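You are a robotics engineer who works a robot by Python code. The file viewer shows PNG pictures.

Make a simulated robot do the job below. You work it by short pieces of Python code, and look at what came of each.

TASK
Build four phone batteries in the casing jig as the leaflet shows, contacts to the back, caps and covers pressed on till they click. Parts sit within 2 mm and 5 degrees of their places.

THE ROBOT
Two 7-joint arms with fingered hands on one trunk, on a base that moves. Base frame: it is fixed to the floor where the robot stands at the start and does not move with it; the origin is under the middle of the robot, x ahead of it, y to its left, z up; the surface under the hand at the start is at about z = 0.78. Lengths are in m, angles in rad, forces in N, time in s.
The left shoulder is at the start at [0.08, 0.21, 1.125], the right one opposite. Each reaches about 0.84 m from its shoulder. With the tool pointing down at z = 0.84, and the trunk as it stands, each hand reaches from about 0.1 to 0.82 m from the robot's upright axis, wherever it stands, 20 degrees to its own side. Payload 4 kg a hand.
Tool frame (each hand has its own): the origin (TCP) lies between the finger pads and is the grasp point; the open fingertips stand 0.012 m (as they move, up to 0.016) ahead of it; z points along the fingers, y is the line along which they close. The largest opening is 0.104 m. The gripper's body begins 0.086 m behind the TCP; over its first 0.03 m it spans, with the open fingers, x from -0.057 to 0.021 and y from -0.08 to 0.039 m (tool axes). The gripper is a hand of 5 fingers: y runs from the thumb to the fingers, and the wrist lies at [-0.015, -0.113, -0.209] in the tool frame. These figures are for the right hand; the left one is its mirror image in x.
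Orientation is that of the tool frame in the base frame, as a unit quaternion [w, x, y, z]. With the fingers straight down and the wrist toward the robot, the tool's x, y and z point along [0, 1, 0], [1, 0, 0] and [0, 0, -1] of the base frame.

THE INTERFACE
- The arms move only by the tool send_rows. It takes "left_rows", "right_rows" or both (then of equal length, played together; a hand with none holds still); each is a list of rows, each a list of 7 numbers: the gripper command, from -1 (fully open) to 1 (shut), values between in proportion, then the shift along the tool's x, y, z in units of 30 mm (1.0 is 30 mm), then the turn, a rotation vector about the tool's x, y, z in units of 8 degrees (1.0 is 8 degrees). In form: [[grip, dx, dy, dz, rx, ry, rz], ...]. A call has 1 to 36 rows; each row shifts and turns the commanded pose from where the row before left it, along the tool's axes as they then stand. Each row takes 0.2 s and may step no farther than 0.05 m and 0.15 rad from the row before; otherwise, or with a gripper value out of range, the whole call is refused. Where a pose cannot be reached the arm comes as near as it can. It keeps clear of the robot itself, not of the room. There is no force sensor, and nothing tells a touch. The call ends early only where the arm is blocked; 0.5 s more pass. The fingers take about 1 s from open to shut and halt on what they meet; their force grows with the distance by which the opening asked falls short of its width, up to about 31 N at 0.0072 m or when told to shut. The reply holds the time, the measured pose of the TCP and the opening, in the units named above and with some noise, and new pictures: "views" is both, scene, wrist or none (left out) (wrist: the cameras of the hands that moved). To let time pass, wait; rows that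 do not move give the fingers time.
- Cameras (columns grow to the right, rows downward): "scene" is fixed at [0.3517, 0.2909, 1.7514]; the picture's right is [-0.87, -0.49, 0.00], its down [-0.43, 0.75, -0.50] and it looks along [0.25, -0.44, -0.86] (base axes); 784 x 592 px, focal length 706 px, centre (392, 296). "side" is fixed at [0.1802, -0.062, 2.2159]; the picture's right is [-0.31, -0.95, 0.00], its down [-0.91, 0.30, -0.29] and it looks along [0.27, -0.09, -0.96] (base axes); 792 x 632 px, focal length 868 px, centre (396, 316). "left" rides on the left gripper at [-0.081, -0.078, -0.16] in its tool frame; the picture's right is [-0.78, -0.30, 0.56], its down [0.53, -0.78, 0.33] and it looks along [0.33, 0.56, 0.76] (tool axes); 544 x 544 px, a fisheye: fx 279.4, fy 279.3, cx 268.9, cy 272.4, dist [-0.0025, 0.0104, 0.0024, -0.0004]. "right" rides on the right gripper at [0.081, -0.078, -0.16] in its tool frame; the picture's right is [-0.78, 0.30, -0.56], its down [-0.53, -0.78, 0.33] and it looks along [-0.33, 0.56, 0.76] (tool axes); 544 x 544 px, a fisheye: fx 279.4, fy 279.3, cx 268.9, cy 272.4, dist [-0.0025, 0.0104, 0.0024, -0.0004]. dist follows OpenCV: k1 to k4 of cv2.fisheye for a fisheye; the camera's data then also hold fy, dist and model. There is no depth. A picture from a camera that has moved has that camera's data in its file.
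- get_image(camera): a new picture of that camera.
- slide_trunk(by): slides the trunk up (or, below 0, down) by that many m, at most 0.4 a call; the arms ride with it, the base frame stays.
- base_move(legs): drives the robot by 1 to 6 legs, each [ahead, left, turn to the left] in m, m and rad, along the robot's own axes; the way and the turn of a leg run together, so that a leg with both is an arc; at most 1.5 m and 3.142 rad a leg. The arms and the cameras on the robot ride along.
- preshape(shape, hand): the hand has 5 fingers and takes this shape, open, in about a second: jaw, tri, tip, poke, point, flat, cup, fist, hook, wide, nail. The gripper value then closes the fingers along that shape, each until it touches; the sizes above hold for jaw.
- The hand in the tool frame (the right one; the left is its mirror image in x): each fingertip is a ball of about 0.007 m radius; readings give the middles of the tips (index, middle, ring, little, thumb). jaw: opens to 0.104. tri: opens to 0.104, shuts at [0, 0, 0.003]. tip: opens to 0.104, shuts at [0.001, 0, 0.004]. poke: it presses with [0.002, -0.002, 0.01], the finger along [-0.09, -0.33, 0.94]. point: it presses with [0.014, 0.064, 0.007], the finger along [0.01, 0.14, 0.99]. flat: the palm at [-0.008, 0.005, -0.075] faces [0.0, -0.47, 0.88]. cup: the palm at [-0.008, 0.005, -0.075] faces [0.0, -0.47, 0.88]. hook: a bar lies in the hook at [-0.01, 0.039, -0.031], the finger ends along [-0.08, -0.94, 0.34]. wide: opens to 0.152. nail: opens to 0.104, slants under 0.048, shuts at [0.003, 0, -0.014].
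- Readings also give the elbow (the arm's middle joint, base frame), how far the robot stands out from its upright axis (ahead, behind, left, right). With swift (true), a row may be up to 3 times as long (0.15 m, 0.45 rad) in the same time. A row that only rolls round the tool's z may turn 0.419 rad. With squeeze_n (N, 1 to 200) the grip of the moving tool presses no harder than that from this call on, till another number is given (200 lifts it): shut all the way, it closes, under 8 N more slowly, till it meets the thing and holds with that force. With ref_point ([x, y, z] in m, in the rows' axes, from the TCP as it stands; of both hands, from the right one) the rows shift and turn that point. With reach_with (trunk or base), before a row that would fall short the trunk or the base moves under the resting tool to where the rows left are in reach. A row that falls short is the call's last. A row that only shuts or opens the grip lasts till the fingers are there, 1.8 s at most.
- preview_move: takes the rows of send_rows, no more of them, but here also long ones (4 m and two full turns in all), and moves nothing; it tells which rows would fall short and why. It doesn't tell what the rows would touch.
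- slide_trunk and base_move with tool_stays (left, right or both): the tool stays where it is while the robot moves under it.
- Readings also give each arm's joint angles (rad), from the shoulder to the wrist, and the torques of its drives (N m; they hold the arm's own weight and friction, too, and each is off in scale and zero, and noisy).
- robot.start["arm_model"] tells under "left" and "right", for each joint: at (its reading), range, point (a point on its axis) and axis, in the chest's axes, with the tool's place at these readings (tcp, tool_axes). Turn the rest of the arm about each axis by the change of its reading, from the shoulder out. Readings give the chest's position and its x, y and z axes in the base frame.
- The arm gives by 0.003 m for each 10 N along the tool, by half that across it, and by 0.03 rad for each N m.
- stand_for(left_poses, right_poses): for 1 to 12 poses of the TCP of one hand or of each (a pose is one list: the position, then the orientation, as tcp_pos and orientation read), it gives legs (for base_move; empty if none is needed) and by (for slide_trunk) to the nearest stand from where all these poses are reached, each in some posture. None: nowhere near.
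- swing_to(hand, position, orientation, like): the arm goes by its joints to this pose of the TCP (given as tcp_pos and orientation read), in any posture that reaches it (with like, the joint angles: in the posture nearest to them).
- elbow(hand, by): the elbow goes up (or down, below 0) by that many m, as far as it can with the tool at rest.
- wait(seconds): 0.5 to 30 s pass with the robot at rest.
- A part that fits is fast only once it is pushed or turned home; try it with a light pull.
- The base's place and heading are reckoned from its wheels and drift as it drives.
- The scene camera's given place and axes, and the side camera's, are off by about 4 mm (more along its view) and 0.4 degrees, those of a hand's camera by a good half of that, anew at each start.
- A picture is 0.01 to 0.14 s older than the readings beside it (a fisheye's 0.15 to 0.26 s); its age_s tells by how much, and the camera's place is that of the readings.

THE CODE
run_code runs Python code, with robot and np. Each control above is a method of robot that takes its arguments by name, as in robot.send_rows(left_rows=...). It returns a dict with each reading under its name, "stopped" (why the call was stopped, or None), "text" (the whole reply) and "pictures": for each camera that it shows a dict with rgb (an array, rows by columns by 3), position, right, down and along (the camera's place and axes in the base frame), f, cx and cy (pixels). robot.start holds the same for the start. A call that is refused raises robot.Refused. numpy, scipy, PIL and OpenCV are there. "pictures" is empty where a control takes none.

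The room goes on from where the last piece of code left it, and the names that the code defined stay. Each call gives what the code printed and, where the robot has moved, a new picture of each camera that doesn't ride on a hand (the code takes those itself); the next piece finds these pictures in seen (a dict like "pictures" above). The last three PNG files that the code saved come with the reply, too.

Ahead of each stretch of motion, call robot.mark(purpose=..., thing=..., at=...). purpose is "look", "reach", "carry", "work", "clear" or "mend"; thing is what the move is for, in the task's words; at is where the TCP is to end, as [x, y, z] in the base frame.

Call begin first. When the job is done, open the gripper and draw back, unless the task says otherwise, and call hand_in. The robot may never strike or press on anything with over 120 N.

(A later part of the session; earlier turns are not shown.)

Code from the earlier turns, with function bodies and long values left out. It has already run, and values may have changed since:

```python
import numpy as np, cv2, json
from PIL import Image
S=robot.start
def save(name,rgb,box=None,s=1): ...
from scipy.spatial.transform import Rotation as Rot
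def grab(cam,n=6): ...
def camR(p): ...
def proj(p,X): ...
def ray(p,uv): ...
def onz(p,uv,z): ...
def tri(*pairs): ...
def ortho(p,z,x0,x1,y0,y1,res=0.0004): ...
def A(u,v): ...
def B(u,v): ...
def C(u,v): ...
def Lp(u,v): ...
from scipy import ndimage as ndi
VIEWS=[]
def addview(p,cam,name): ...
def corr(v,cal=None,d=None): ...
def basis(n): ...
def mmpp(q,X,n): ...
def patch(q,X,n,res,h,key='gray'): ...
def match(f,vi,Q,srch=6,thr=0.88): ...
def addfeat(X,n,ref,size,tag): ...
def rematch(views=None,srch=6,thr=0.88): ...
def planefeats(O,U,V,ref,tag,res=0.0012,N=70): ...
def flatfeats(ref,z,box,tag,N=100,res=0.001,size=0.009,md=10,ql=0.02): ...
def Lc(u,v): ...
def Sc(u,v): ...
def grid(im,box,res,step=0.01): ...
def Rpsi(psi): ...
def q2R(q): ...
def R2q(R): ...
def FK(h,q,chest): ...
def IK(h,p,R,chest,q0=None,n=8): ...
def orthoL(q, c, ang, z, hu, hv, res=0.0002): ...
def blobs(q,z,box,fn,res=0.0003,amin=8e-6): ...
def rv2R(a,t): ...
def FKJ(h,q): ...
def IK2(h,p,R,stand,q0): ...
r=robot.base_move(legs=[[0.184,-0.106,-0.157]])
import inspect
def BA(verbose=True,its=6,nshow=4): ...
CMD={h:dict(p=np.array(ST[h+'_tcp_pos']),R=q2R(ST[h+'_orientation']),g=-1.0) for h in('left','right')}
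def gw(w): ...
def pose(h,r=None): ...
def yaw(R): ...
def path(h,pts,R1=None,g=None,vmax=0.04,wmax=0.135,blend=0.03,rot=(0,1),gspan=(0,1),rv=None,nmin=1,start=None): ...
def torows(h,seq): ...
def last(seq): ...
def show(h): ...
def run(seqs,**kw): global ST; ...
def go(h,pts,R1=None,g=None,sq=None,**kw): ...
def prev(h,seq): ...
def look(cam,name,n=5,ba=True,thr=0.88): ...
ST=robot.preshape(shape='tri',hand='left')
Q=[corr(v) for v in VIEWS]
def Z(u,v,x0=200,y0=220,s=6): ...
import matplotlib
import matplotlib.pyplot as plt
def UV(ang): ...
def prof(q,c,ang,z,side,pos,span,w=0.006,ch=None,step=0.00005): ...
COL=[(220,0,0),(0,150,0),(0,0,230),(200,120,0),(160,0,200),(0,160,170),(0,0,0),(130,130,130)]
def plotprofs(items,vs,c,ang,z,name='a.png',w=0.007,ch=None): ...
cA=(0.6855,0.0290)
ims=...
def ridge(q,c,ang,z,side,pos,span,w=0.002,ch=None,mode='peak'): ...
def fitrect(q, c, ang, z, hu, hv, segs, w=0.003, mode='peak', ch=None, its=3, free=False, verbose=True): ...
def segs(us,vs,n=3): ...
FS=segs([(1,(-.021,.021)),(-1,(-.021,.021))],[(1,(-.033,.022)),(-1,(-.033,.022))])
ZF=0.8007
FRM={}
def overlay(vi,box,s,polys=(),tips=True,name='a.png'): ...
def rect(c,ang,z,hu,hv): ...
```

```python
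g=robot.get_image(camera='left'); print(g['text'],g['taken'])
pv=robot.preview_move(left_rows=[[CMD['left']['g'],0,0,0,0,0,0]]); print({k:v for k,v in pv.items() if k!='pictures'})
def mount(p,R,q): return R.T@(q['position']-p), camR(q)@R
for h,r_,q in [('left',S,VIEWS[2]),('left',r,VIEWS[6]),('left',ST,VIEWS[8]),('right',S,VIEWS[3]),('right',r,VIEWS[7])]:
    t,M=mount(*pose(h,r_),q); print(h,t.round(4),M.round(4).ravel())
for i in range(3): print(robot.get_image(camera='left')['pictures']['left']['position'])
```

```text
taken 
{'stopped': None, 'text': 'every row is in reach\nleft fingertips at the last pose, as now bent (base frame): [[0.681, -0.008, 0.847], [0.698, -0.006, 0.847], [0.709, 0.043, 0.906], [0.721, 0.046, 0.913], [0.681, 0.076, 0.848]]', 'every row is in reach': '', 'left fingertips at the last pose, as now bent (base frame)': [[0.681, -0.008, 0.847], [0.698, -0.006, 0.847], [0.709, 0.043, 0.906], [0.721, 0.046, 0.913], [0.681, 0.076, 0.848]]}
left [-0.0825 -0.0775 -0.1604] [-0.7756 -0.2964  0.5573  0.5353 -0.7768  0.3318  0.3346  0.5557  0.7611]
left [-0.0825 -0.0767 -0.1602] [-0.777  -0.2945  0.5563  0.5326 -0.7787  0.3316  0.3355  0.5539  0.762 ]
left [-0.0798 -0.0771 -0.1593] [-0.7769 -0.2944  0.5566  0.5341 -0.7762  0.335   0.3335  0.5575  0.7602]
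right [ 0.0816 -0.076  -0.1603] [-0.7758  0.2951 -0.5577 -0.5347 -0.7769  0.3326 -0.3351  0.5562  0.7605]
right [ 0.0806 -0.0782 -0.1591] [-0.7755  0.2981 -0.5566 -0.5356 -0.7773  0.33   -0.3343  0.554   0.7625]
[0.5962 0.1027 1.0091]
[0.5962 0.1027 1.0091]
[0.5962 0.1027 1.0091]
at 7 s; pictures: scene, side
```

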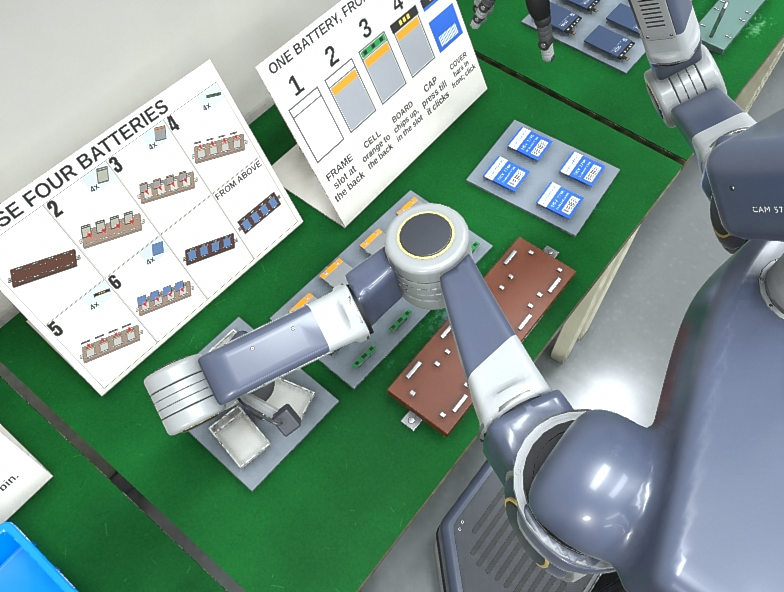

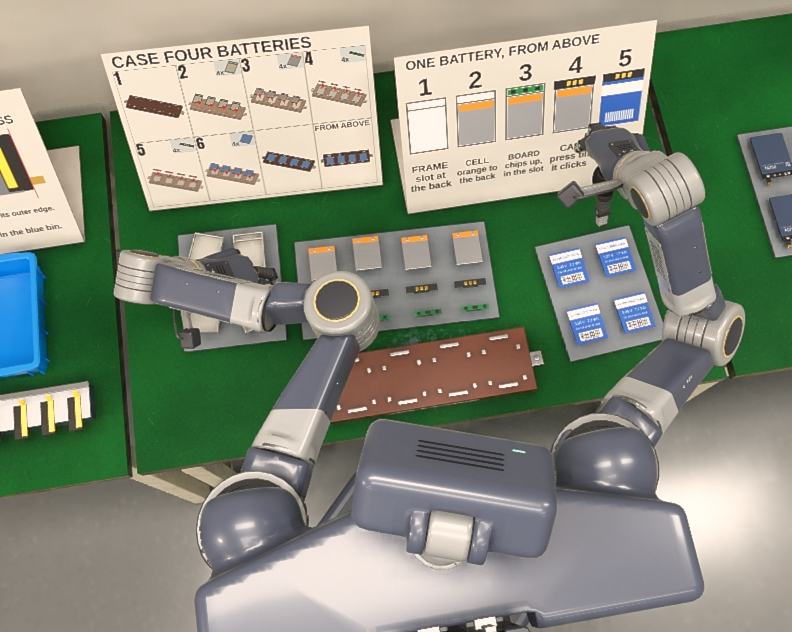

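```python
def orth(M): u,s,vt=np.linalg.svd(M); return u@vt
Mr=orth(np.array([[-0.7762,0.2957,-0.5569],[-0.5344,-0.7772,0.3322],[-0.3346,0.5553,0.7613]]))
Ml=Mr*np.array([[1,-1,-1],[-1,1,1],[-1,1,1]])
MNT={'left':(np.array([-0.0812,-0.0776,-0.160]),Ml),'right':(np.array([0.0812,-0.0776,-0.160]),Mr)}
def tcpof(h,q):
    t,M=MNT[h]; R=camR(q).T@M; return q['position']-R@t,R
def vtcp(vi):
    v=VIEWS[vi]; return tcpof(v['cam'],corr(v,np.zeros(6)))
def now(h): return tcpof(h,robot.get_image(camera=h)['pictures'][h])
MLOG=[]
def show(h):
    p,R=now(h); p2,R2=pose(h); MLOG.append((h,R.T@(p2-p),Rot.from_matrix(R.T@R2).as_rotvec()))
    print(h,'t',ST['time'],'p',p.round(4),'yaw %.2f'%yaw(R),'err mm',((p-CMD[h]['p'])*1e3).round(1),'deg',np.degrees(Rot.from_matrix(R@CMD[h]['R'].T).as_rotvec()).round(2),'w',ST[h+'_gripper_width'],'stop',ST['stopped'])
def sync(h):
    CMD[h]['p'],CMD[h]['R']=now(h)
def grip(h,g,sq=None,n=1):
    c=CMD[h]; run({h:[(c['p'],c['R'],g)]*n},**({'squeeze_n':sq} if sq else {}))
show('left'); sync('left')
c,a=FRM['A']
robot.mark(purpose="reach",thing="first frame",at=[c[0],c[1],0.8025])
go('left',[(c[0],c[1],0.83),(c[0],c[1],0.8025)],Rpsi(a-90),vmax=0.02,rot=(0,.5))
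print(ST['left_fingertips'])
v=look('left','atA'); VIEWS[v]['tcp']=vtcp(v)
FRM['A']=fitrect(corr(v),c,a,ZF,0.0375,0.025,FS,free=True)
overlay(v,(220,220,390,410),7,[rect(*FRM['A'],ZF,.0383,.0258)])
```

```text
left t 7.0 p [0.6852 0.0335 0.8494] yaw -84.06 err mm [-0.8 -0.  -0.6] deg [-0.16 -0.06  0.14] w 0.0665 stop None
left t 8.2 p [0.6881 0.029  0.8041] yaw -84.15 err mm [1.7 0.5 1.6] deg [0.22 0.32 0.08] w 0.0665 stop None
[[-0.0087, 0.0408, 0.0036], [0.0091, 0.0408, 0.004], [0.0255, -0.0072, -0.0548], [0.0368, -0.0078, -0.0623], [-0.0001, -0.0426, 0.003]]
9 atA 142 0.09 [-1.2 -1.   0.3 -0.3 -0.3 -1.1]
fit [0.6877 0.0293] 5.57 h 39.98 24.76 res [ 0.2 -0.1 -0.   0.1  0.  -0.1  0.  -0.  -0. ]
at 8 s; pictures: scene, side, a.png
```

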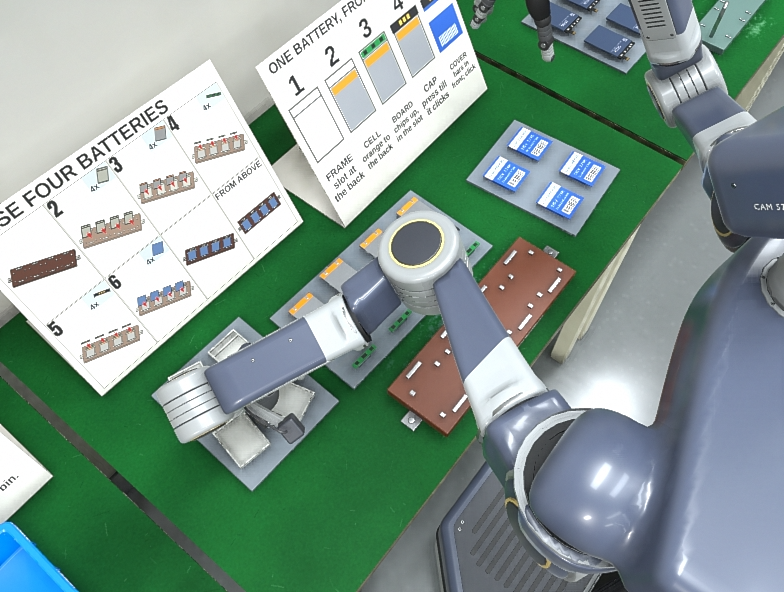

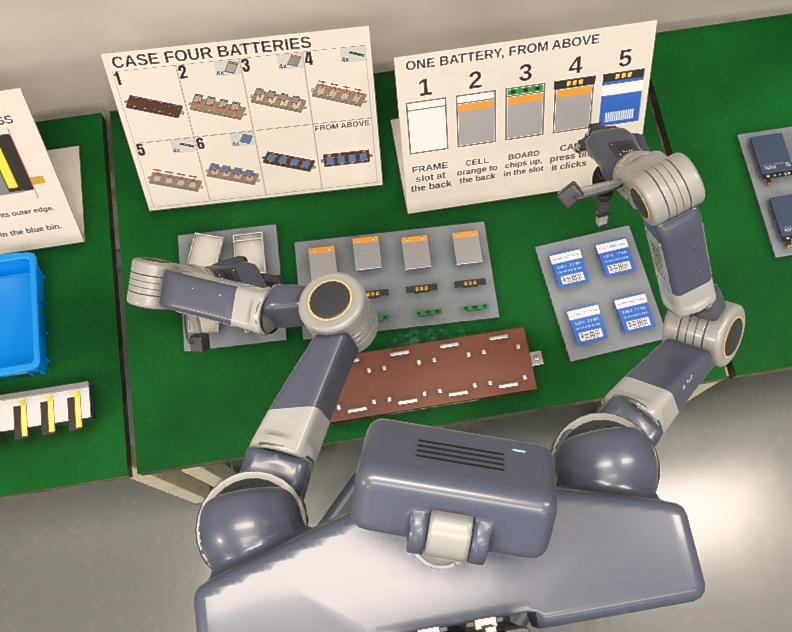

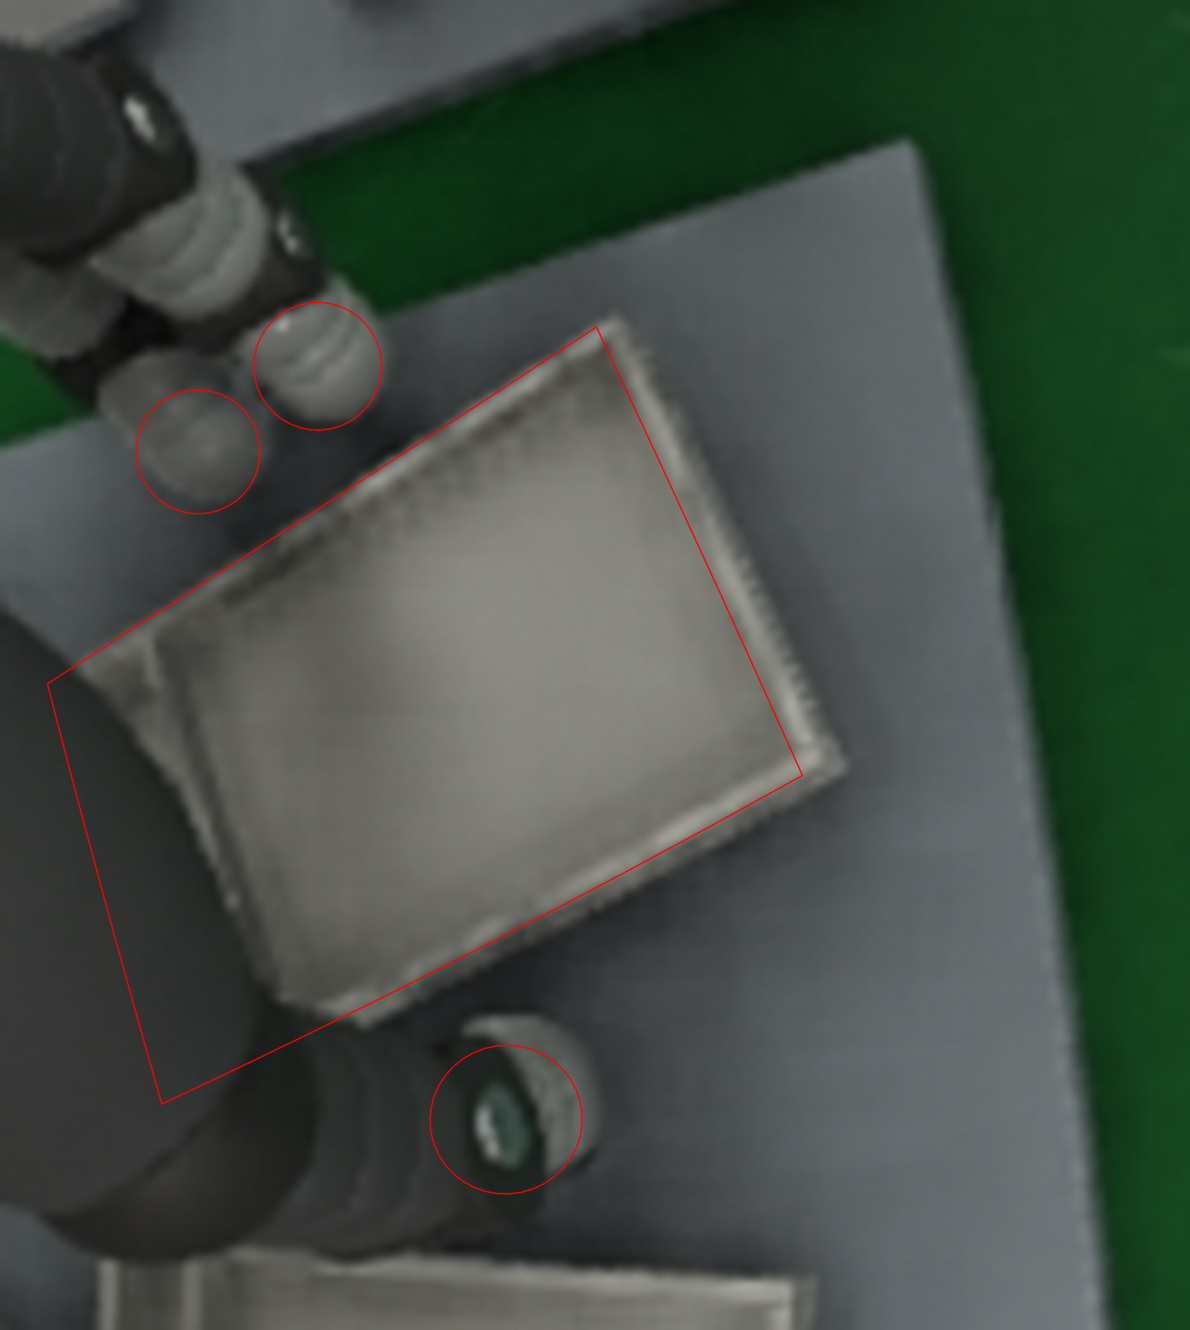

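```python
src=inspect.getsource(BA) if False else None
print('reading',pose('left')[0],'cam',now('left')[0].round(4),'BA',vtcp(9)[0].round(4),'BA8',vtcp(8)[0].round(4),'cmd',CMD['left']['p'].round(4))
print(ST['text'])
FH=segs([(-1,(-.021,.021))],[(1,(-.033,.008)),(-1,(-.033,.022))])
BA(2)
fitrect(corr(8),c,a,ZF,0.0375,0.025,FS)
FRM['A']=fitrect(corr(9),c,a,ZF,0.0375,0.025,FH)
g1=robot.get_image(camera='left')['pictures']['left']; print(g1['age_s'],g1['position'],VIEWS[9]['position'])
d=g1['rgb'].astype(float)-VIEWS[9]['rgb']; print(d.std())
```

```text
reading [0.6875 0.0288 0.804 ] cam [0.6881 0.029  0.8041] BA [0.6881 0.0294 0.8053] BA8 [0.6853 0.0333 0.8488] cmd [0.6864 0.0285 0.8025]
time: 8.2
left_tcp_pos: [0.6875, 0.0288, 0.804]
left_orientation: [-0.002, 0.999, 0.052, -0.003]
left_gripper_width: 0.0665
left_shape: tri
left_fingertips: [[-0.0087, 0.0408, 0.0036], [0.0091, 0.0408, 0.004], [0.0255, -0.0072, -0.0548], [0.0368, -0.0078, -0.0623], [-0.0001, -0.0426, 0.003]]
left_joint angles: [-0.408, 1.45, 1.84, 1.461, -1.049, -1.775, -2.409]
left_joint torques: [-0.36, 13.44, -4.5, -1.6, 0.54, -0.7, 0.07]
left_elbow: [0.5306, -0.0977, 1.0951]
right_tcp_pos: [0.6118, -0.5031, 1.0818]
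right_orientation: [-0.001, 0.761, 0.649, 0.001]
right_gripper_width: 0.1034
right_shape: jaw
right_fingertips: [[0.0053, 0.0578, 0.0029], [-0.0121, 0.0588, 0.0038], [-0.0271, 0.0589, -0.0008], [-0.0431, 0.0572, -0.0188], [-0.0003, -0.059, 0.0016]]
right_joint angles: [0.855, 1.318, -0.552, 1.74, 0.962, -2.014, 0.344]
right_joint torques: [-0.17, 11.97, 3.87, 1.08, -0.29, 0.85, -0.01]
right_elbow: [0.3674, -0.5862, 1.0326]
left joints allow a turn about the tool's z of: [0.873, -1.571]
trunk travel left (down, up): [-0.5, 0.34]
robot x, y, heading: [0.1775, -0.1171, -0.157]
stands out: [0.565, 0.27, 0.395, 0.507]
chest position: [0.1801, -0.1183, 1.1264]
chest axes: [[0.9878, -0.1557, -0.0029], [0.1557, 0.9878, 0.0008], [0.0028, -0.0012, 1.0]]
scene [ 9.  -1.   2.7 -1.3  3.3 -1.2] +- [1.1 1.4 1.6 1.4 1.2 1.9]
side [ 5.9  0.9  3.4  3.5 -0.7 -1.9] +- [1.3 1.2 1.7 1.8 1.8 2.6]
left [-1.1  1.2  1.2  2.6  1.3  0.5] +- [1.4 1.3 1.6 0.9 0.7 1.1]
right [-0.8 -0.5 -0.5  4.3  1.4 -0.5] +- [1.8 1.7 1.8 1.2 1.1 1.2]
6 left1 120 0.09 [-0.2  1.4  0.   0.3  0.1  0.6]
7 right1 148 0.07 [-0.1 -0.2 -0.2  0.3  0.1 -0. ]
8 preA 163 0.07 [ 1.  -0.3 -0.   0.2  0.3  0.5]
9 atA 142 0.08 [-1.2 -1.   0.3 -0.4 -0.3 -1.1]
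fit [0.6852 0.029 ] 5.7 h 37.5 25.0 res [-0.1 -0.2 -0.3  0.3  0.2  0.1 -0.1 -0.2 -0.1  0.1  0.2  0.1]
fit [0.6853 0.0292] 5.92 h 37.5 25.0 res [ 0.  -0.1  0.1 -0.1 -0.1 -0.3  0.3  0.2  0.1]
0.217 [0.6003 0.0973 0.9648] [0.6003 0.0973 0.9648]
1.9975698360269503
at 8 s; pictures: none, as the robot has not moved
```

```python
p=CMD['left']['p']+[-0.002,0,-0.002]; R=CMD['left']['R']
run({'left':[(p,R,gw(0.064)),(p,R,gw(0.060)),(p,R,1.0)]},squeeze_n=7)
print(ST['left_fingertips'],pose('left')[0])
v=look('left','gripA'); VIEWS[v]['tcp']=vtcp(v); print(vtcp(v)[0])
fa=fitrect(corr(v),*FRM['A'],ZF,0.0375,0.025,FH)
overlay(v,(220,220,390,410),7,[rect(*fa,ZF,.0383,.0258)])
```

```text
left t 10.1 p [0.686  0.0281 0.8015] yaw -84.17 err mm [ 1.6 -0.3  1. ] deg [0.31 0.29 0.07] w 0.0483 stop None
[[-0.0081, 0.031, 0.0039], [0.0089, 0.031, 0.0039], [0.0256, -0.0074, -0.0606], [0.0362, -0.0072, -0.0652], [0.0005, -0.031, 0.0031]] [0.6849 0.0291 0.8022]
10 gripA 142 0.07 [ 0.1 -1.2  0.1  0.2  0.3 -0.4]
[0.68602112 0.02858802 0.80170555]
fit [0.6855 0.0284] 6.71 h 37.5 25.0 res [-0.1  0.   0.1  0.  -0.1 -1.1 -0.   0.2  0.1]
at 10 s; pictures: scene, side, a.png
```

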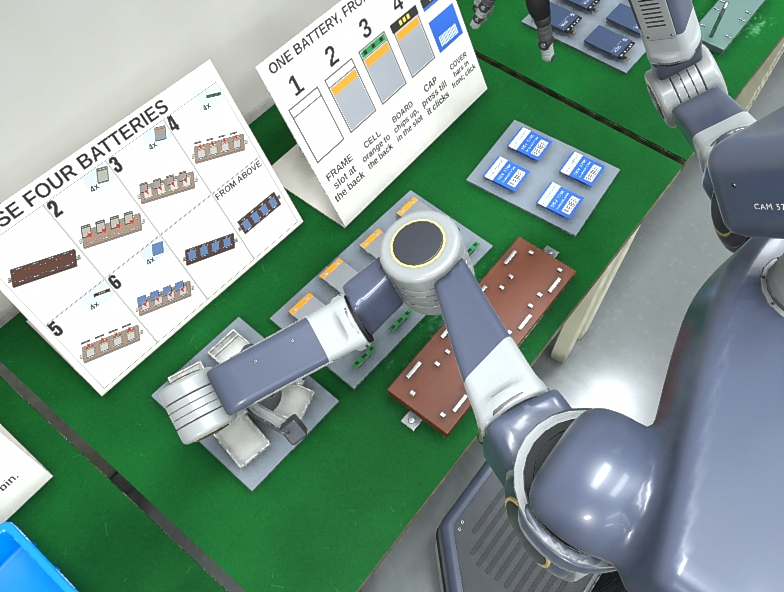

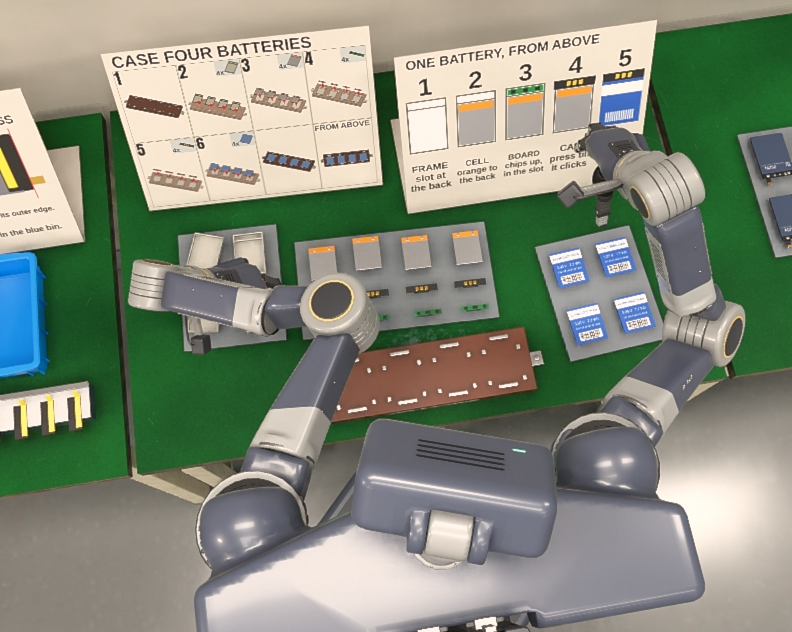

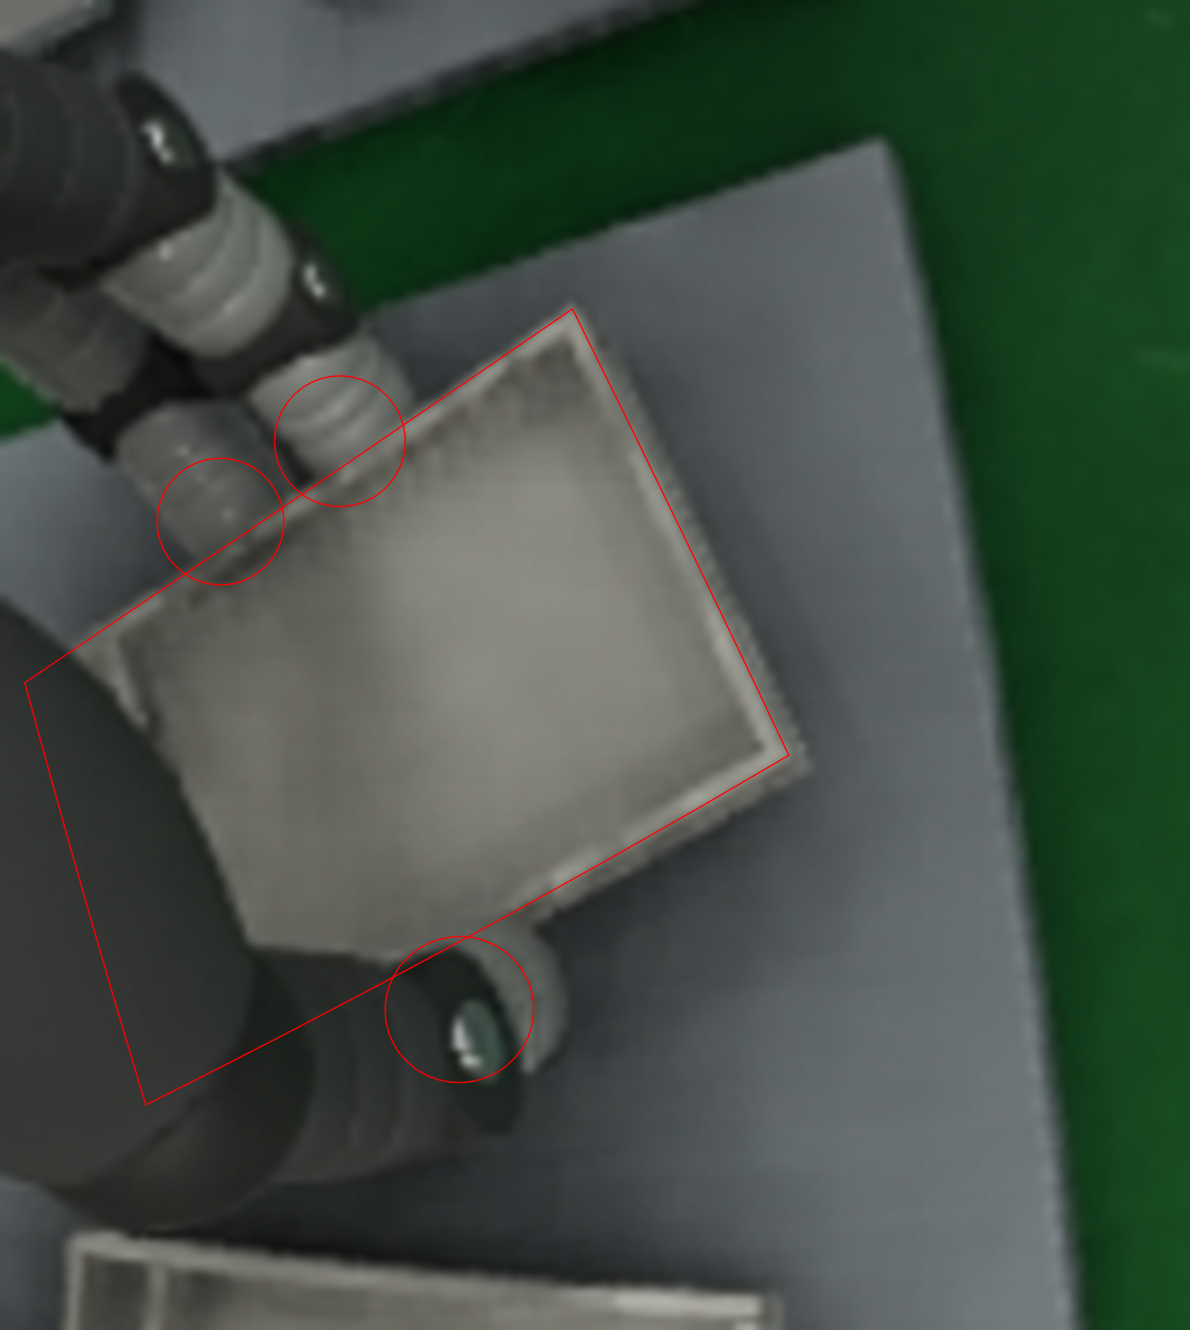

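```python
JIG=dict(c=np.array([0.480,-0.220]),ang=-9.0,pitch=0.0843,z=0.8005)
def nest(i): return JIG['c']+UV(JIG['ang'])[1][:2]*(1.5-i)*JIG['pitch']
def pegs(vi,z=None,nests=range(4),verbose=True):
    q=corr(vi); z=z or JIG['z']; U,V=UV(JIG['ang']); out=[]
    for i in nests:
        for du,dv,hu,hv in [(.0417,0,.006,.02),(-.0417,0,.006,.02)]+[(a*.027,b*.0293,.007,.006) for a in(1,-1) for b in(1,-1)]:
            c=nest(i)+du*U[:2]+dv*V[:2]; uv=proj(q,np.r_[c,z])
            if uv.min()<8 or uv[0]>q['rgb'].shape[1]-8 or uv[1]>q['rgb'].shape[0]-8: continue
            im=orthoL(q,c,JIG['ang'],z,hu+.002,hv+.002).astype(float); b=im[...,2]
            bd=np.r_[im[0],im[-1],im[:,0],im[:,-1]]
            if np.mean(bd[:,0]>bd[:,2]*1.15)<0.9: continue
            bg=np.median(bd[:,2]); 
            if b.max()-bg<50: continue
            w=np.clip((b-bg)/(np.percentile(b,97)-bg)-.35,0,.3); r_,c_=ndi.center_of_mass(w)
            o=np.array([((b.shape[0]-1)/2-r_),((b.shape[1]-1)/2-c_)])*0.0002
            d=np.r_[c,z]-q['position']; out.append((i,du,dv,*o,d@U/-d[2],d@V/-d[2]))
    return np.array(out)
def fitjig(vs,upd=True):
    for it in range(2):
        O=[pegs(v) for v in vs]; A_=[];b=[];id_=[]
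        for v,o in zip(vs,O):
            for i,du,dv,ou,ov,ku,kv in o:
                vv=(1.5-i)*JIG['pitch']+dv
                A_.append([1,0,-vv,0,ku,np.sign(du)*(dv==0),np.sign(du)*(dv!=0),0]); b.append(ou); id_.append(v)
                A_.append([0,1,du,1.5-i,kv,0,0,np.sign(dv)]); b.append(ov); id_.append(v)
        A_=np.array(A_);b=np.array(b);id_=np.array(id_);ww=np.ones(len(b))
        for k in range(8):
            x=np.linalg.lstsq(A_*ww[:,None],b*ww,rcond=None)[0]; e=b-A_@x; ww=1/np.sqrt(1+(e/0.0003)**2)
        U,V=UV(JIG['ang']); JIG['c']=JIG['c']+x[0]*U[:2]+x[1]*V[:2]; JIG['ang']+=np.degrees(x[2]); JIG['pitch']+=x[3]; JIG['z']+=x[4]
    print(JIG,'dims',(x[5:]*1e3).round(2))
    for v in vs:
        ee=e[id_==v].reshape(-1,2)*1e3
        if len(ee): print(v,len(ee),np.median(ee,0).round(2),ee.std(0).round(2))
fitjig([0,1,2,3,4,5,6,7]); print([nest(i).round(4) for i in range(4)])
def T4(p,R): T=np.eye(4);T[:3,:3]=R;T[:3,3]=p;return T
def Tobj(c,ang,z): return T4([c[0],c[1],z],rv2R([0,0,1],np.radians(ang)))
HELD={'left':np.linalg.inv(T4(*vtcp(10)))@Tobj(*fa,ZF)}; print(HELD['left'].round(4))
def toolfor(h,To): T=To@np.linalg.inv(HELD[h]); return T[:3,3],T[:3,:3]
p,R=toolfor('left',Tobj(nest(0),JIG['ang'],0.8125)); print(p,yaw(R))
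robot.mark(purpose="carry",thing="first frame to nest 1",at=list(map(float,p-[0,0,.007])))
sync('left'); p0=CMD['left']['p']
seq=path('left',[p0+[0,0,0.045],p+[0,0,0.035],p],R,rot=(.15,.85),blend=0.025); seq.append(seq[-1]); run({'left':seq})
v=look('left','hovN1'); VIEWS[v]['tcp']=vtcp(v); print(vtcp(v)[0],pose('left')[0])
To=T4(*vtcp(v))@HELD['left']
def rectT(T,hu,hv,dz=0): return rect((0,0),0,dz,hu,hv)@T[:3,:3].T+T[:3,3]
overlay(v,(220,200,410,410),7,[rectT(To,.0383,.0258)],tips=False)
save('b.png',VIEWS[v]['rgb'],s=2)
```

```text
{'c': array([ 0.47406345, -0.22183743]), 'ang': np.float64(-9.10543377755105), 'pitch': np.float64(0.08510753423515018), 'z': np.float64(0.7990686608047262)} dims [-5.63 -0.01  0.25]
0 9 [0.04 0.04] [0.14 0.08]
1 20 [0.05 0.02] [3.47 0.09]
2 6 [-0.01 -0.02] [0.03 0.12]
3 16 [ 0.03 -0.08] [0.14 0.09]
4 9 [0.12 0.11] [0.23 0.14]
5 18 [0.04 0.02] [4.32 0.26]
6 7 [-0.14 -0.08] [0.11 0.06]
7 5 [-0.13 -0.01] [0.1  0.06]
[array([ 0.4943, -0.0958]), array([ 0.4808, -0.1798]), array([ 0.4673, -0.2639]), array([ 0.4539, -0.3479])]
[[ 9.999e-01 -1.500e-02 -3.600e-03 -5.000e-04]
 [-1.500e-02 -9.999e-01 -5.200e-03  2.000e-04]
 [-3.500e-03  5.200e-03 -1.000e+00  1.000e-03]
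 [ 0.000e+00  0.000e+00  0.000e+00  1.000e+00]]
[ 0.49482083 -0.09570769  0.81350555] -99.96357473282684
left t 12.6 p [ 0.4924 -0.0952  0.813 ] yaw -100.09 err mm [-2.4  0.5 -0.5] deg [-0.11  0.02 -0.13] w 0.0477 stop None
11 hovN1 91 0.12 [-1.1  0.  -0.7  0.2  0.1  0.4]
[ 0.49251764 -0.09512198  0.81247758] [ 0.4916 -0.095   0.8121]
at 13 s; pictures: scene, side, a.png, b.png
```

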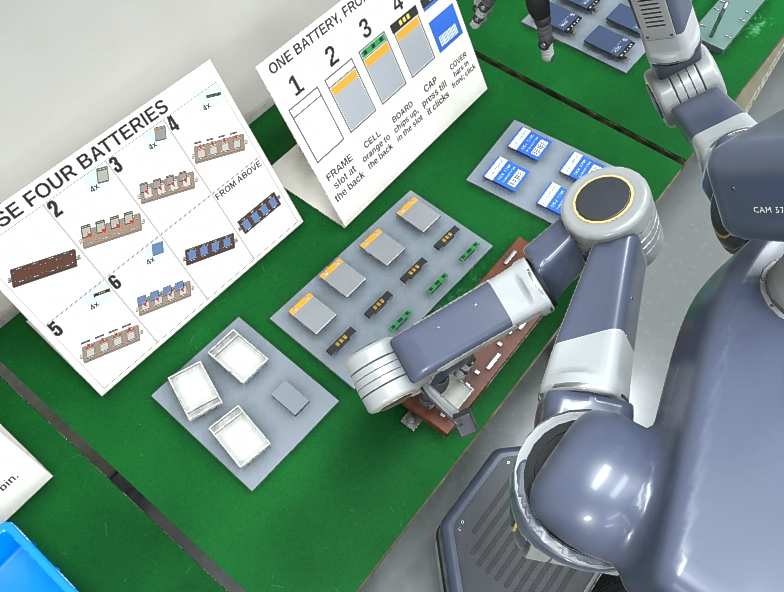

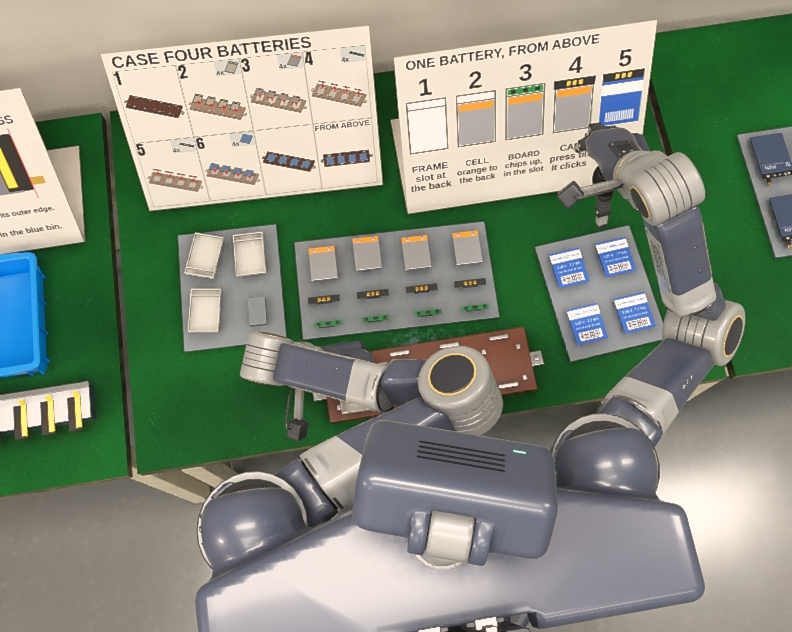

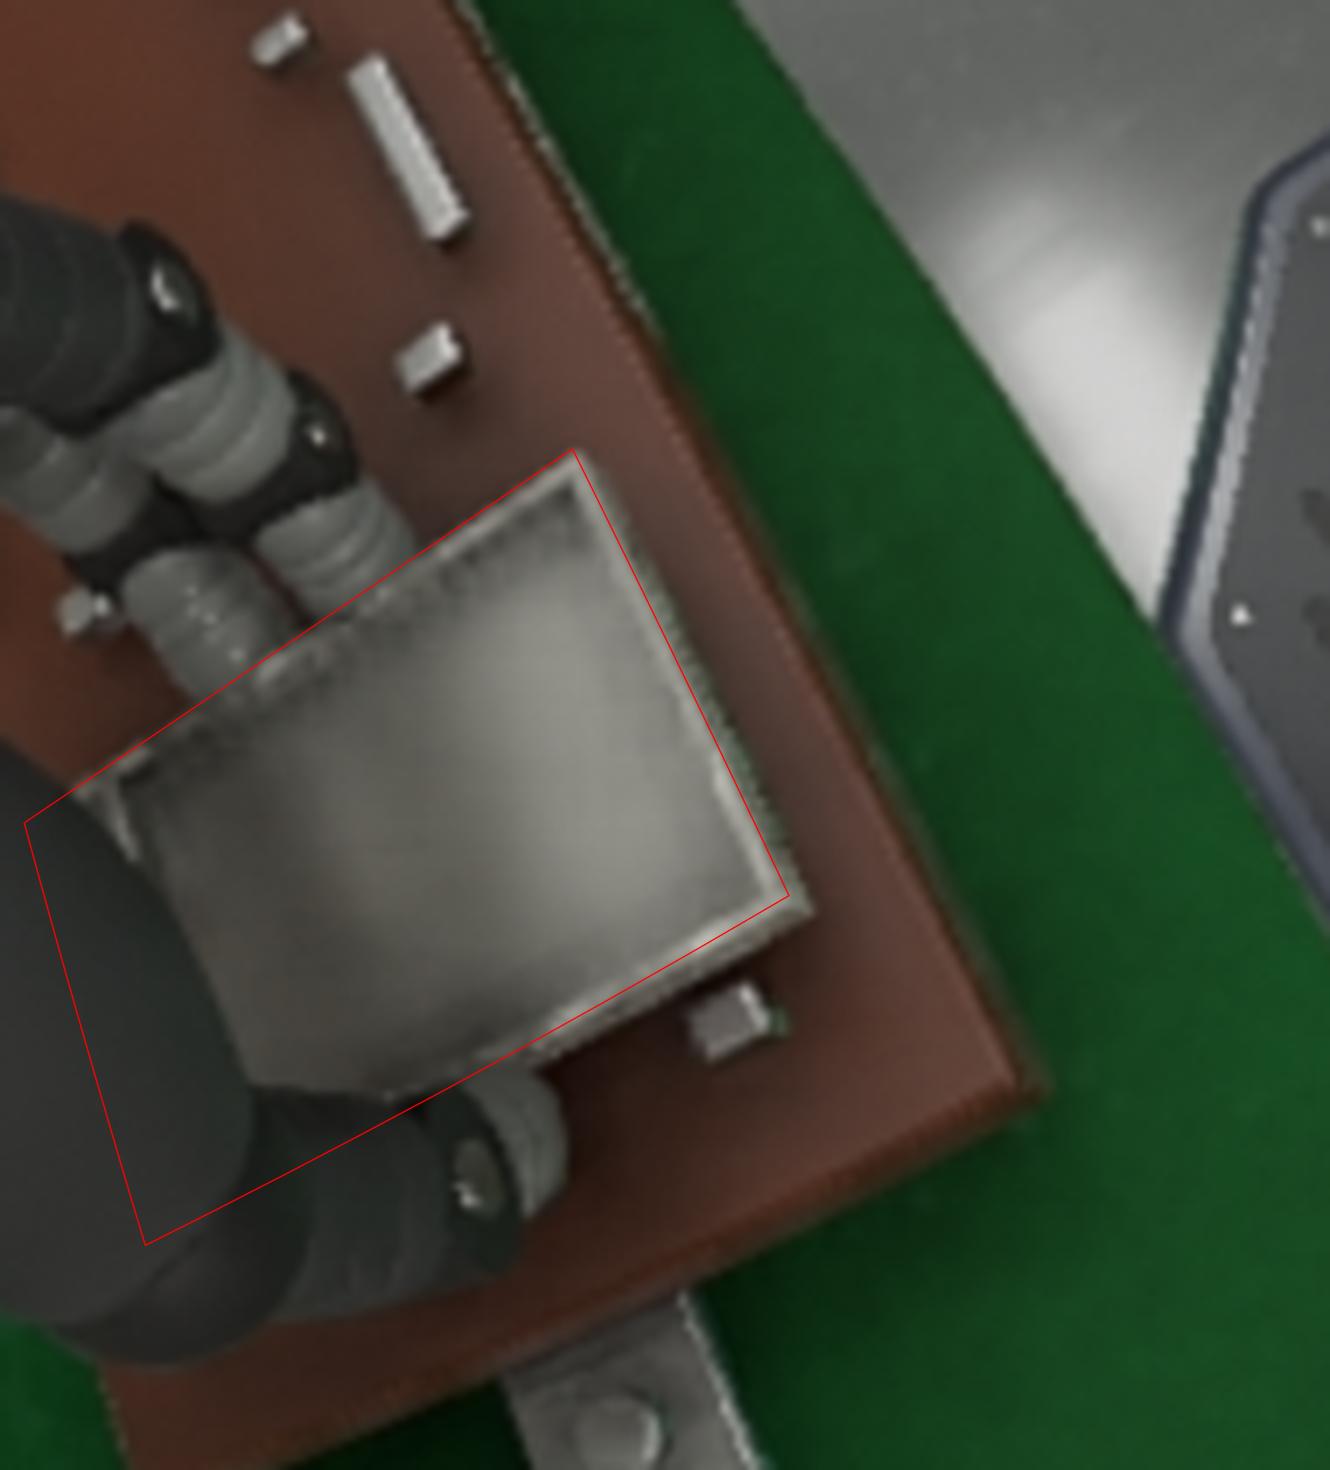

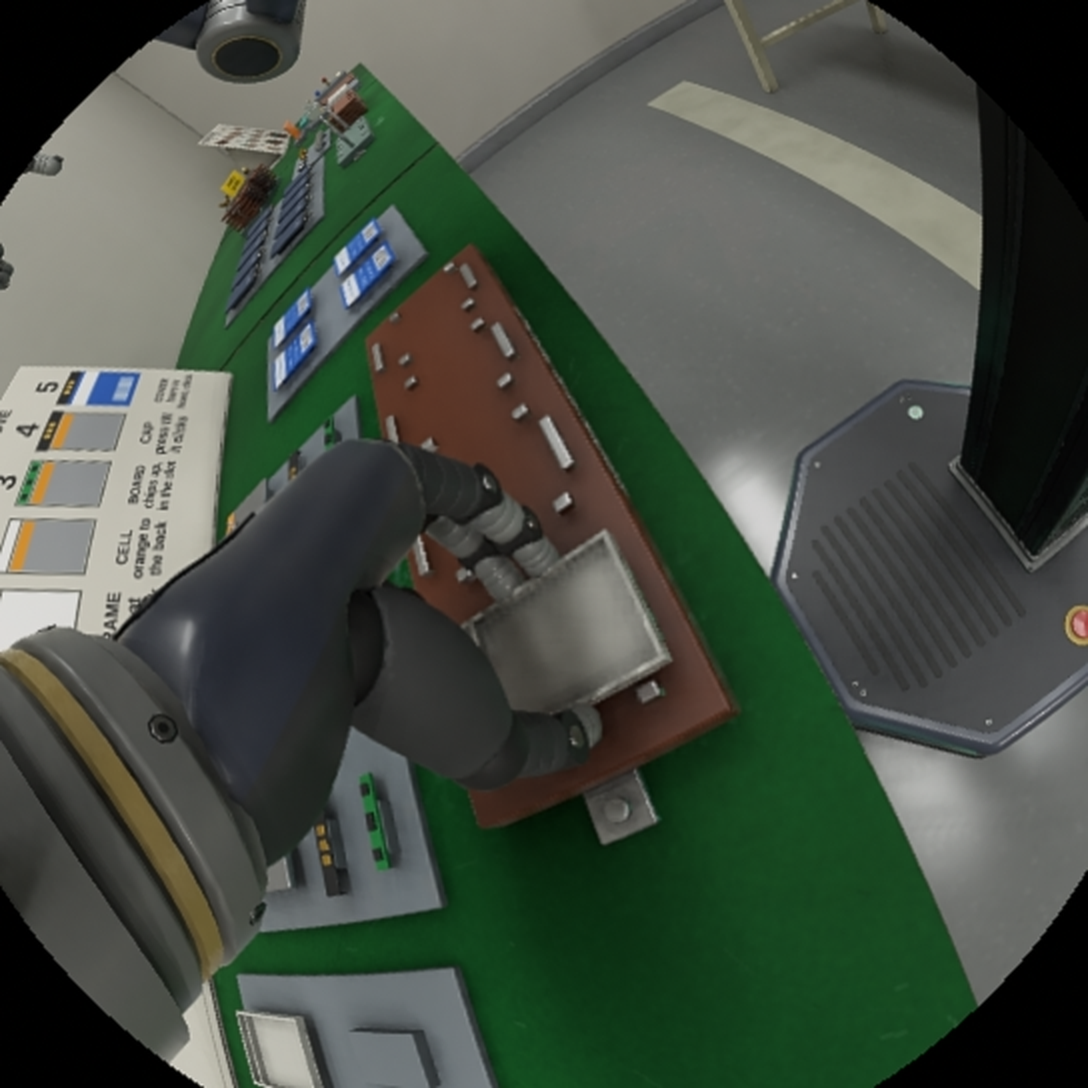

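```python
BA(2)
def jigov(vi,z,res=0.00025):
    im=orthoL(corr(vi),JIG['c'],JIG['ang'],z,0.07,0.19,res).copy(); H,W=im.shape[:2]
    for i in range(4):
        for du,dv in [(.0417,0),(-.0417,0)]+[(a*.027,b*.0293) for a in(1,-1) for b in(1,-1)]:
            vv=(1.5-i)*JIG['pitch']+dv
            cv2.drawMarker(im,(int(round((W-1)/2-vv/res)),int(round((H-1)/2-du/res))),(0,0,255),cv2.MARKER_CROSS,9,1)
    return im
save('a.png',np.vstack([jigov(3,0.8),jigov(8,0.8),jigov(11,0.8)]))
np.set_printoptions(linewidth=200,suppress=True)
print((pegs(3)*[1,1e3,1e3,1e3,1e3,1,1]).round(2))
```

```text
scene [ 8.9 -0.2  2.6 -1.9  3.1 -0.9] +- [1.  1.2 1.3 1.1 1.1 1.6]
side [ 5.4  1.4  3.5  3.  -1.2 -1.7] +- [1.2 1.1 1.4 1.6 1.6 2.1]
left [-1.   1.4  1.1  2.8  1.3  0.5] +- [1.2 1.1 1.3 0.8 0.6 1. ]
right [-1.3 -0.4 -0.5  4.3  1.5 -0.5] +- [1.7 1.6 1.7 1.1 1.  1.1]
8 preA 163 0.08 [1.4 0.1 0.  0.  0.2 0.6]
9 atA 142 0.07 [-0.9 -0.6  0.3 -0.5 -0.6 -1. ]
10 gripA 142 0.08 [ 0.5 -1.2  0.2  0.2  0.3 -0.5]
11 hovN1 91 0.12 [-1.1 -0.  -0.7  0.2  0.1  0.4]
[[  0.    27.    29.3    0.15   0.21   0.19   0.41]
 [  0.    27.   -29.3    0.01  -0.26   0.19   0.28]
 [  0.   -27.    29.3    0.07   0.1    0.07   0.41]
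 [  0.   -27.   -29.3   -0.06  -0.18   0.07   0.28]
 [  1.    27.    29.3   -0.14   0.05   0.19   0.22]
 [  1.    27.   -29.3    0.17  -0.27   0.19   0.09]
 [  1.   -27.    29.3    0.08   0.19   0.07   0.22]
 [  1.   -27.   -29.3   -0.14  -0.18   0.07   0.09]
 [  2.    27.    29.3    0.04  -0.01   0.19   0.03]
 [  2.    27.   -29.3   -0.23  -0.38   0.19  -0.1 ]
 [  2.   -27.    29.3    0.15   0.15   0.07   0.03]
 [  2.   -27.   -29.3    0.05  -0.32   0.07  -0.1 ]
 [  3.    27.    29.3    0.12   0.16   0.19  -0.16]
 [  3.    27.   -29.3   -0.33  -0.41   0.19  -0.29]
 [  3.   -27.    29.3   -0.23   0.32   0.07  -0.16]
 [  3.   -27.   -29.3   -0.13  -0.35   0.07  -0.29]]
at 13 s; pictures: a.png
```

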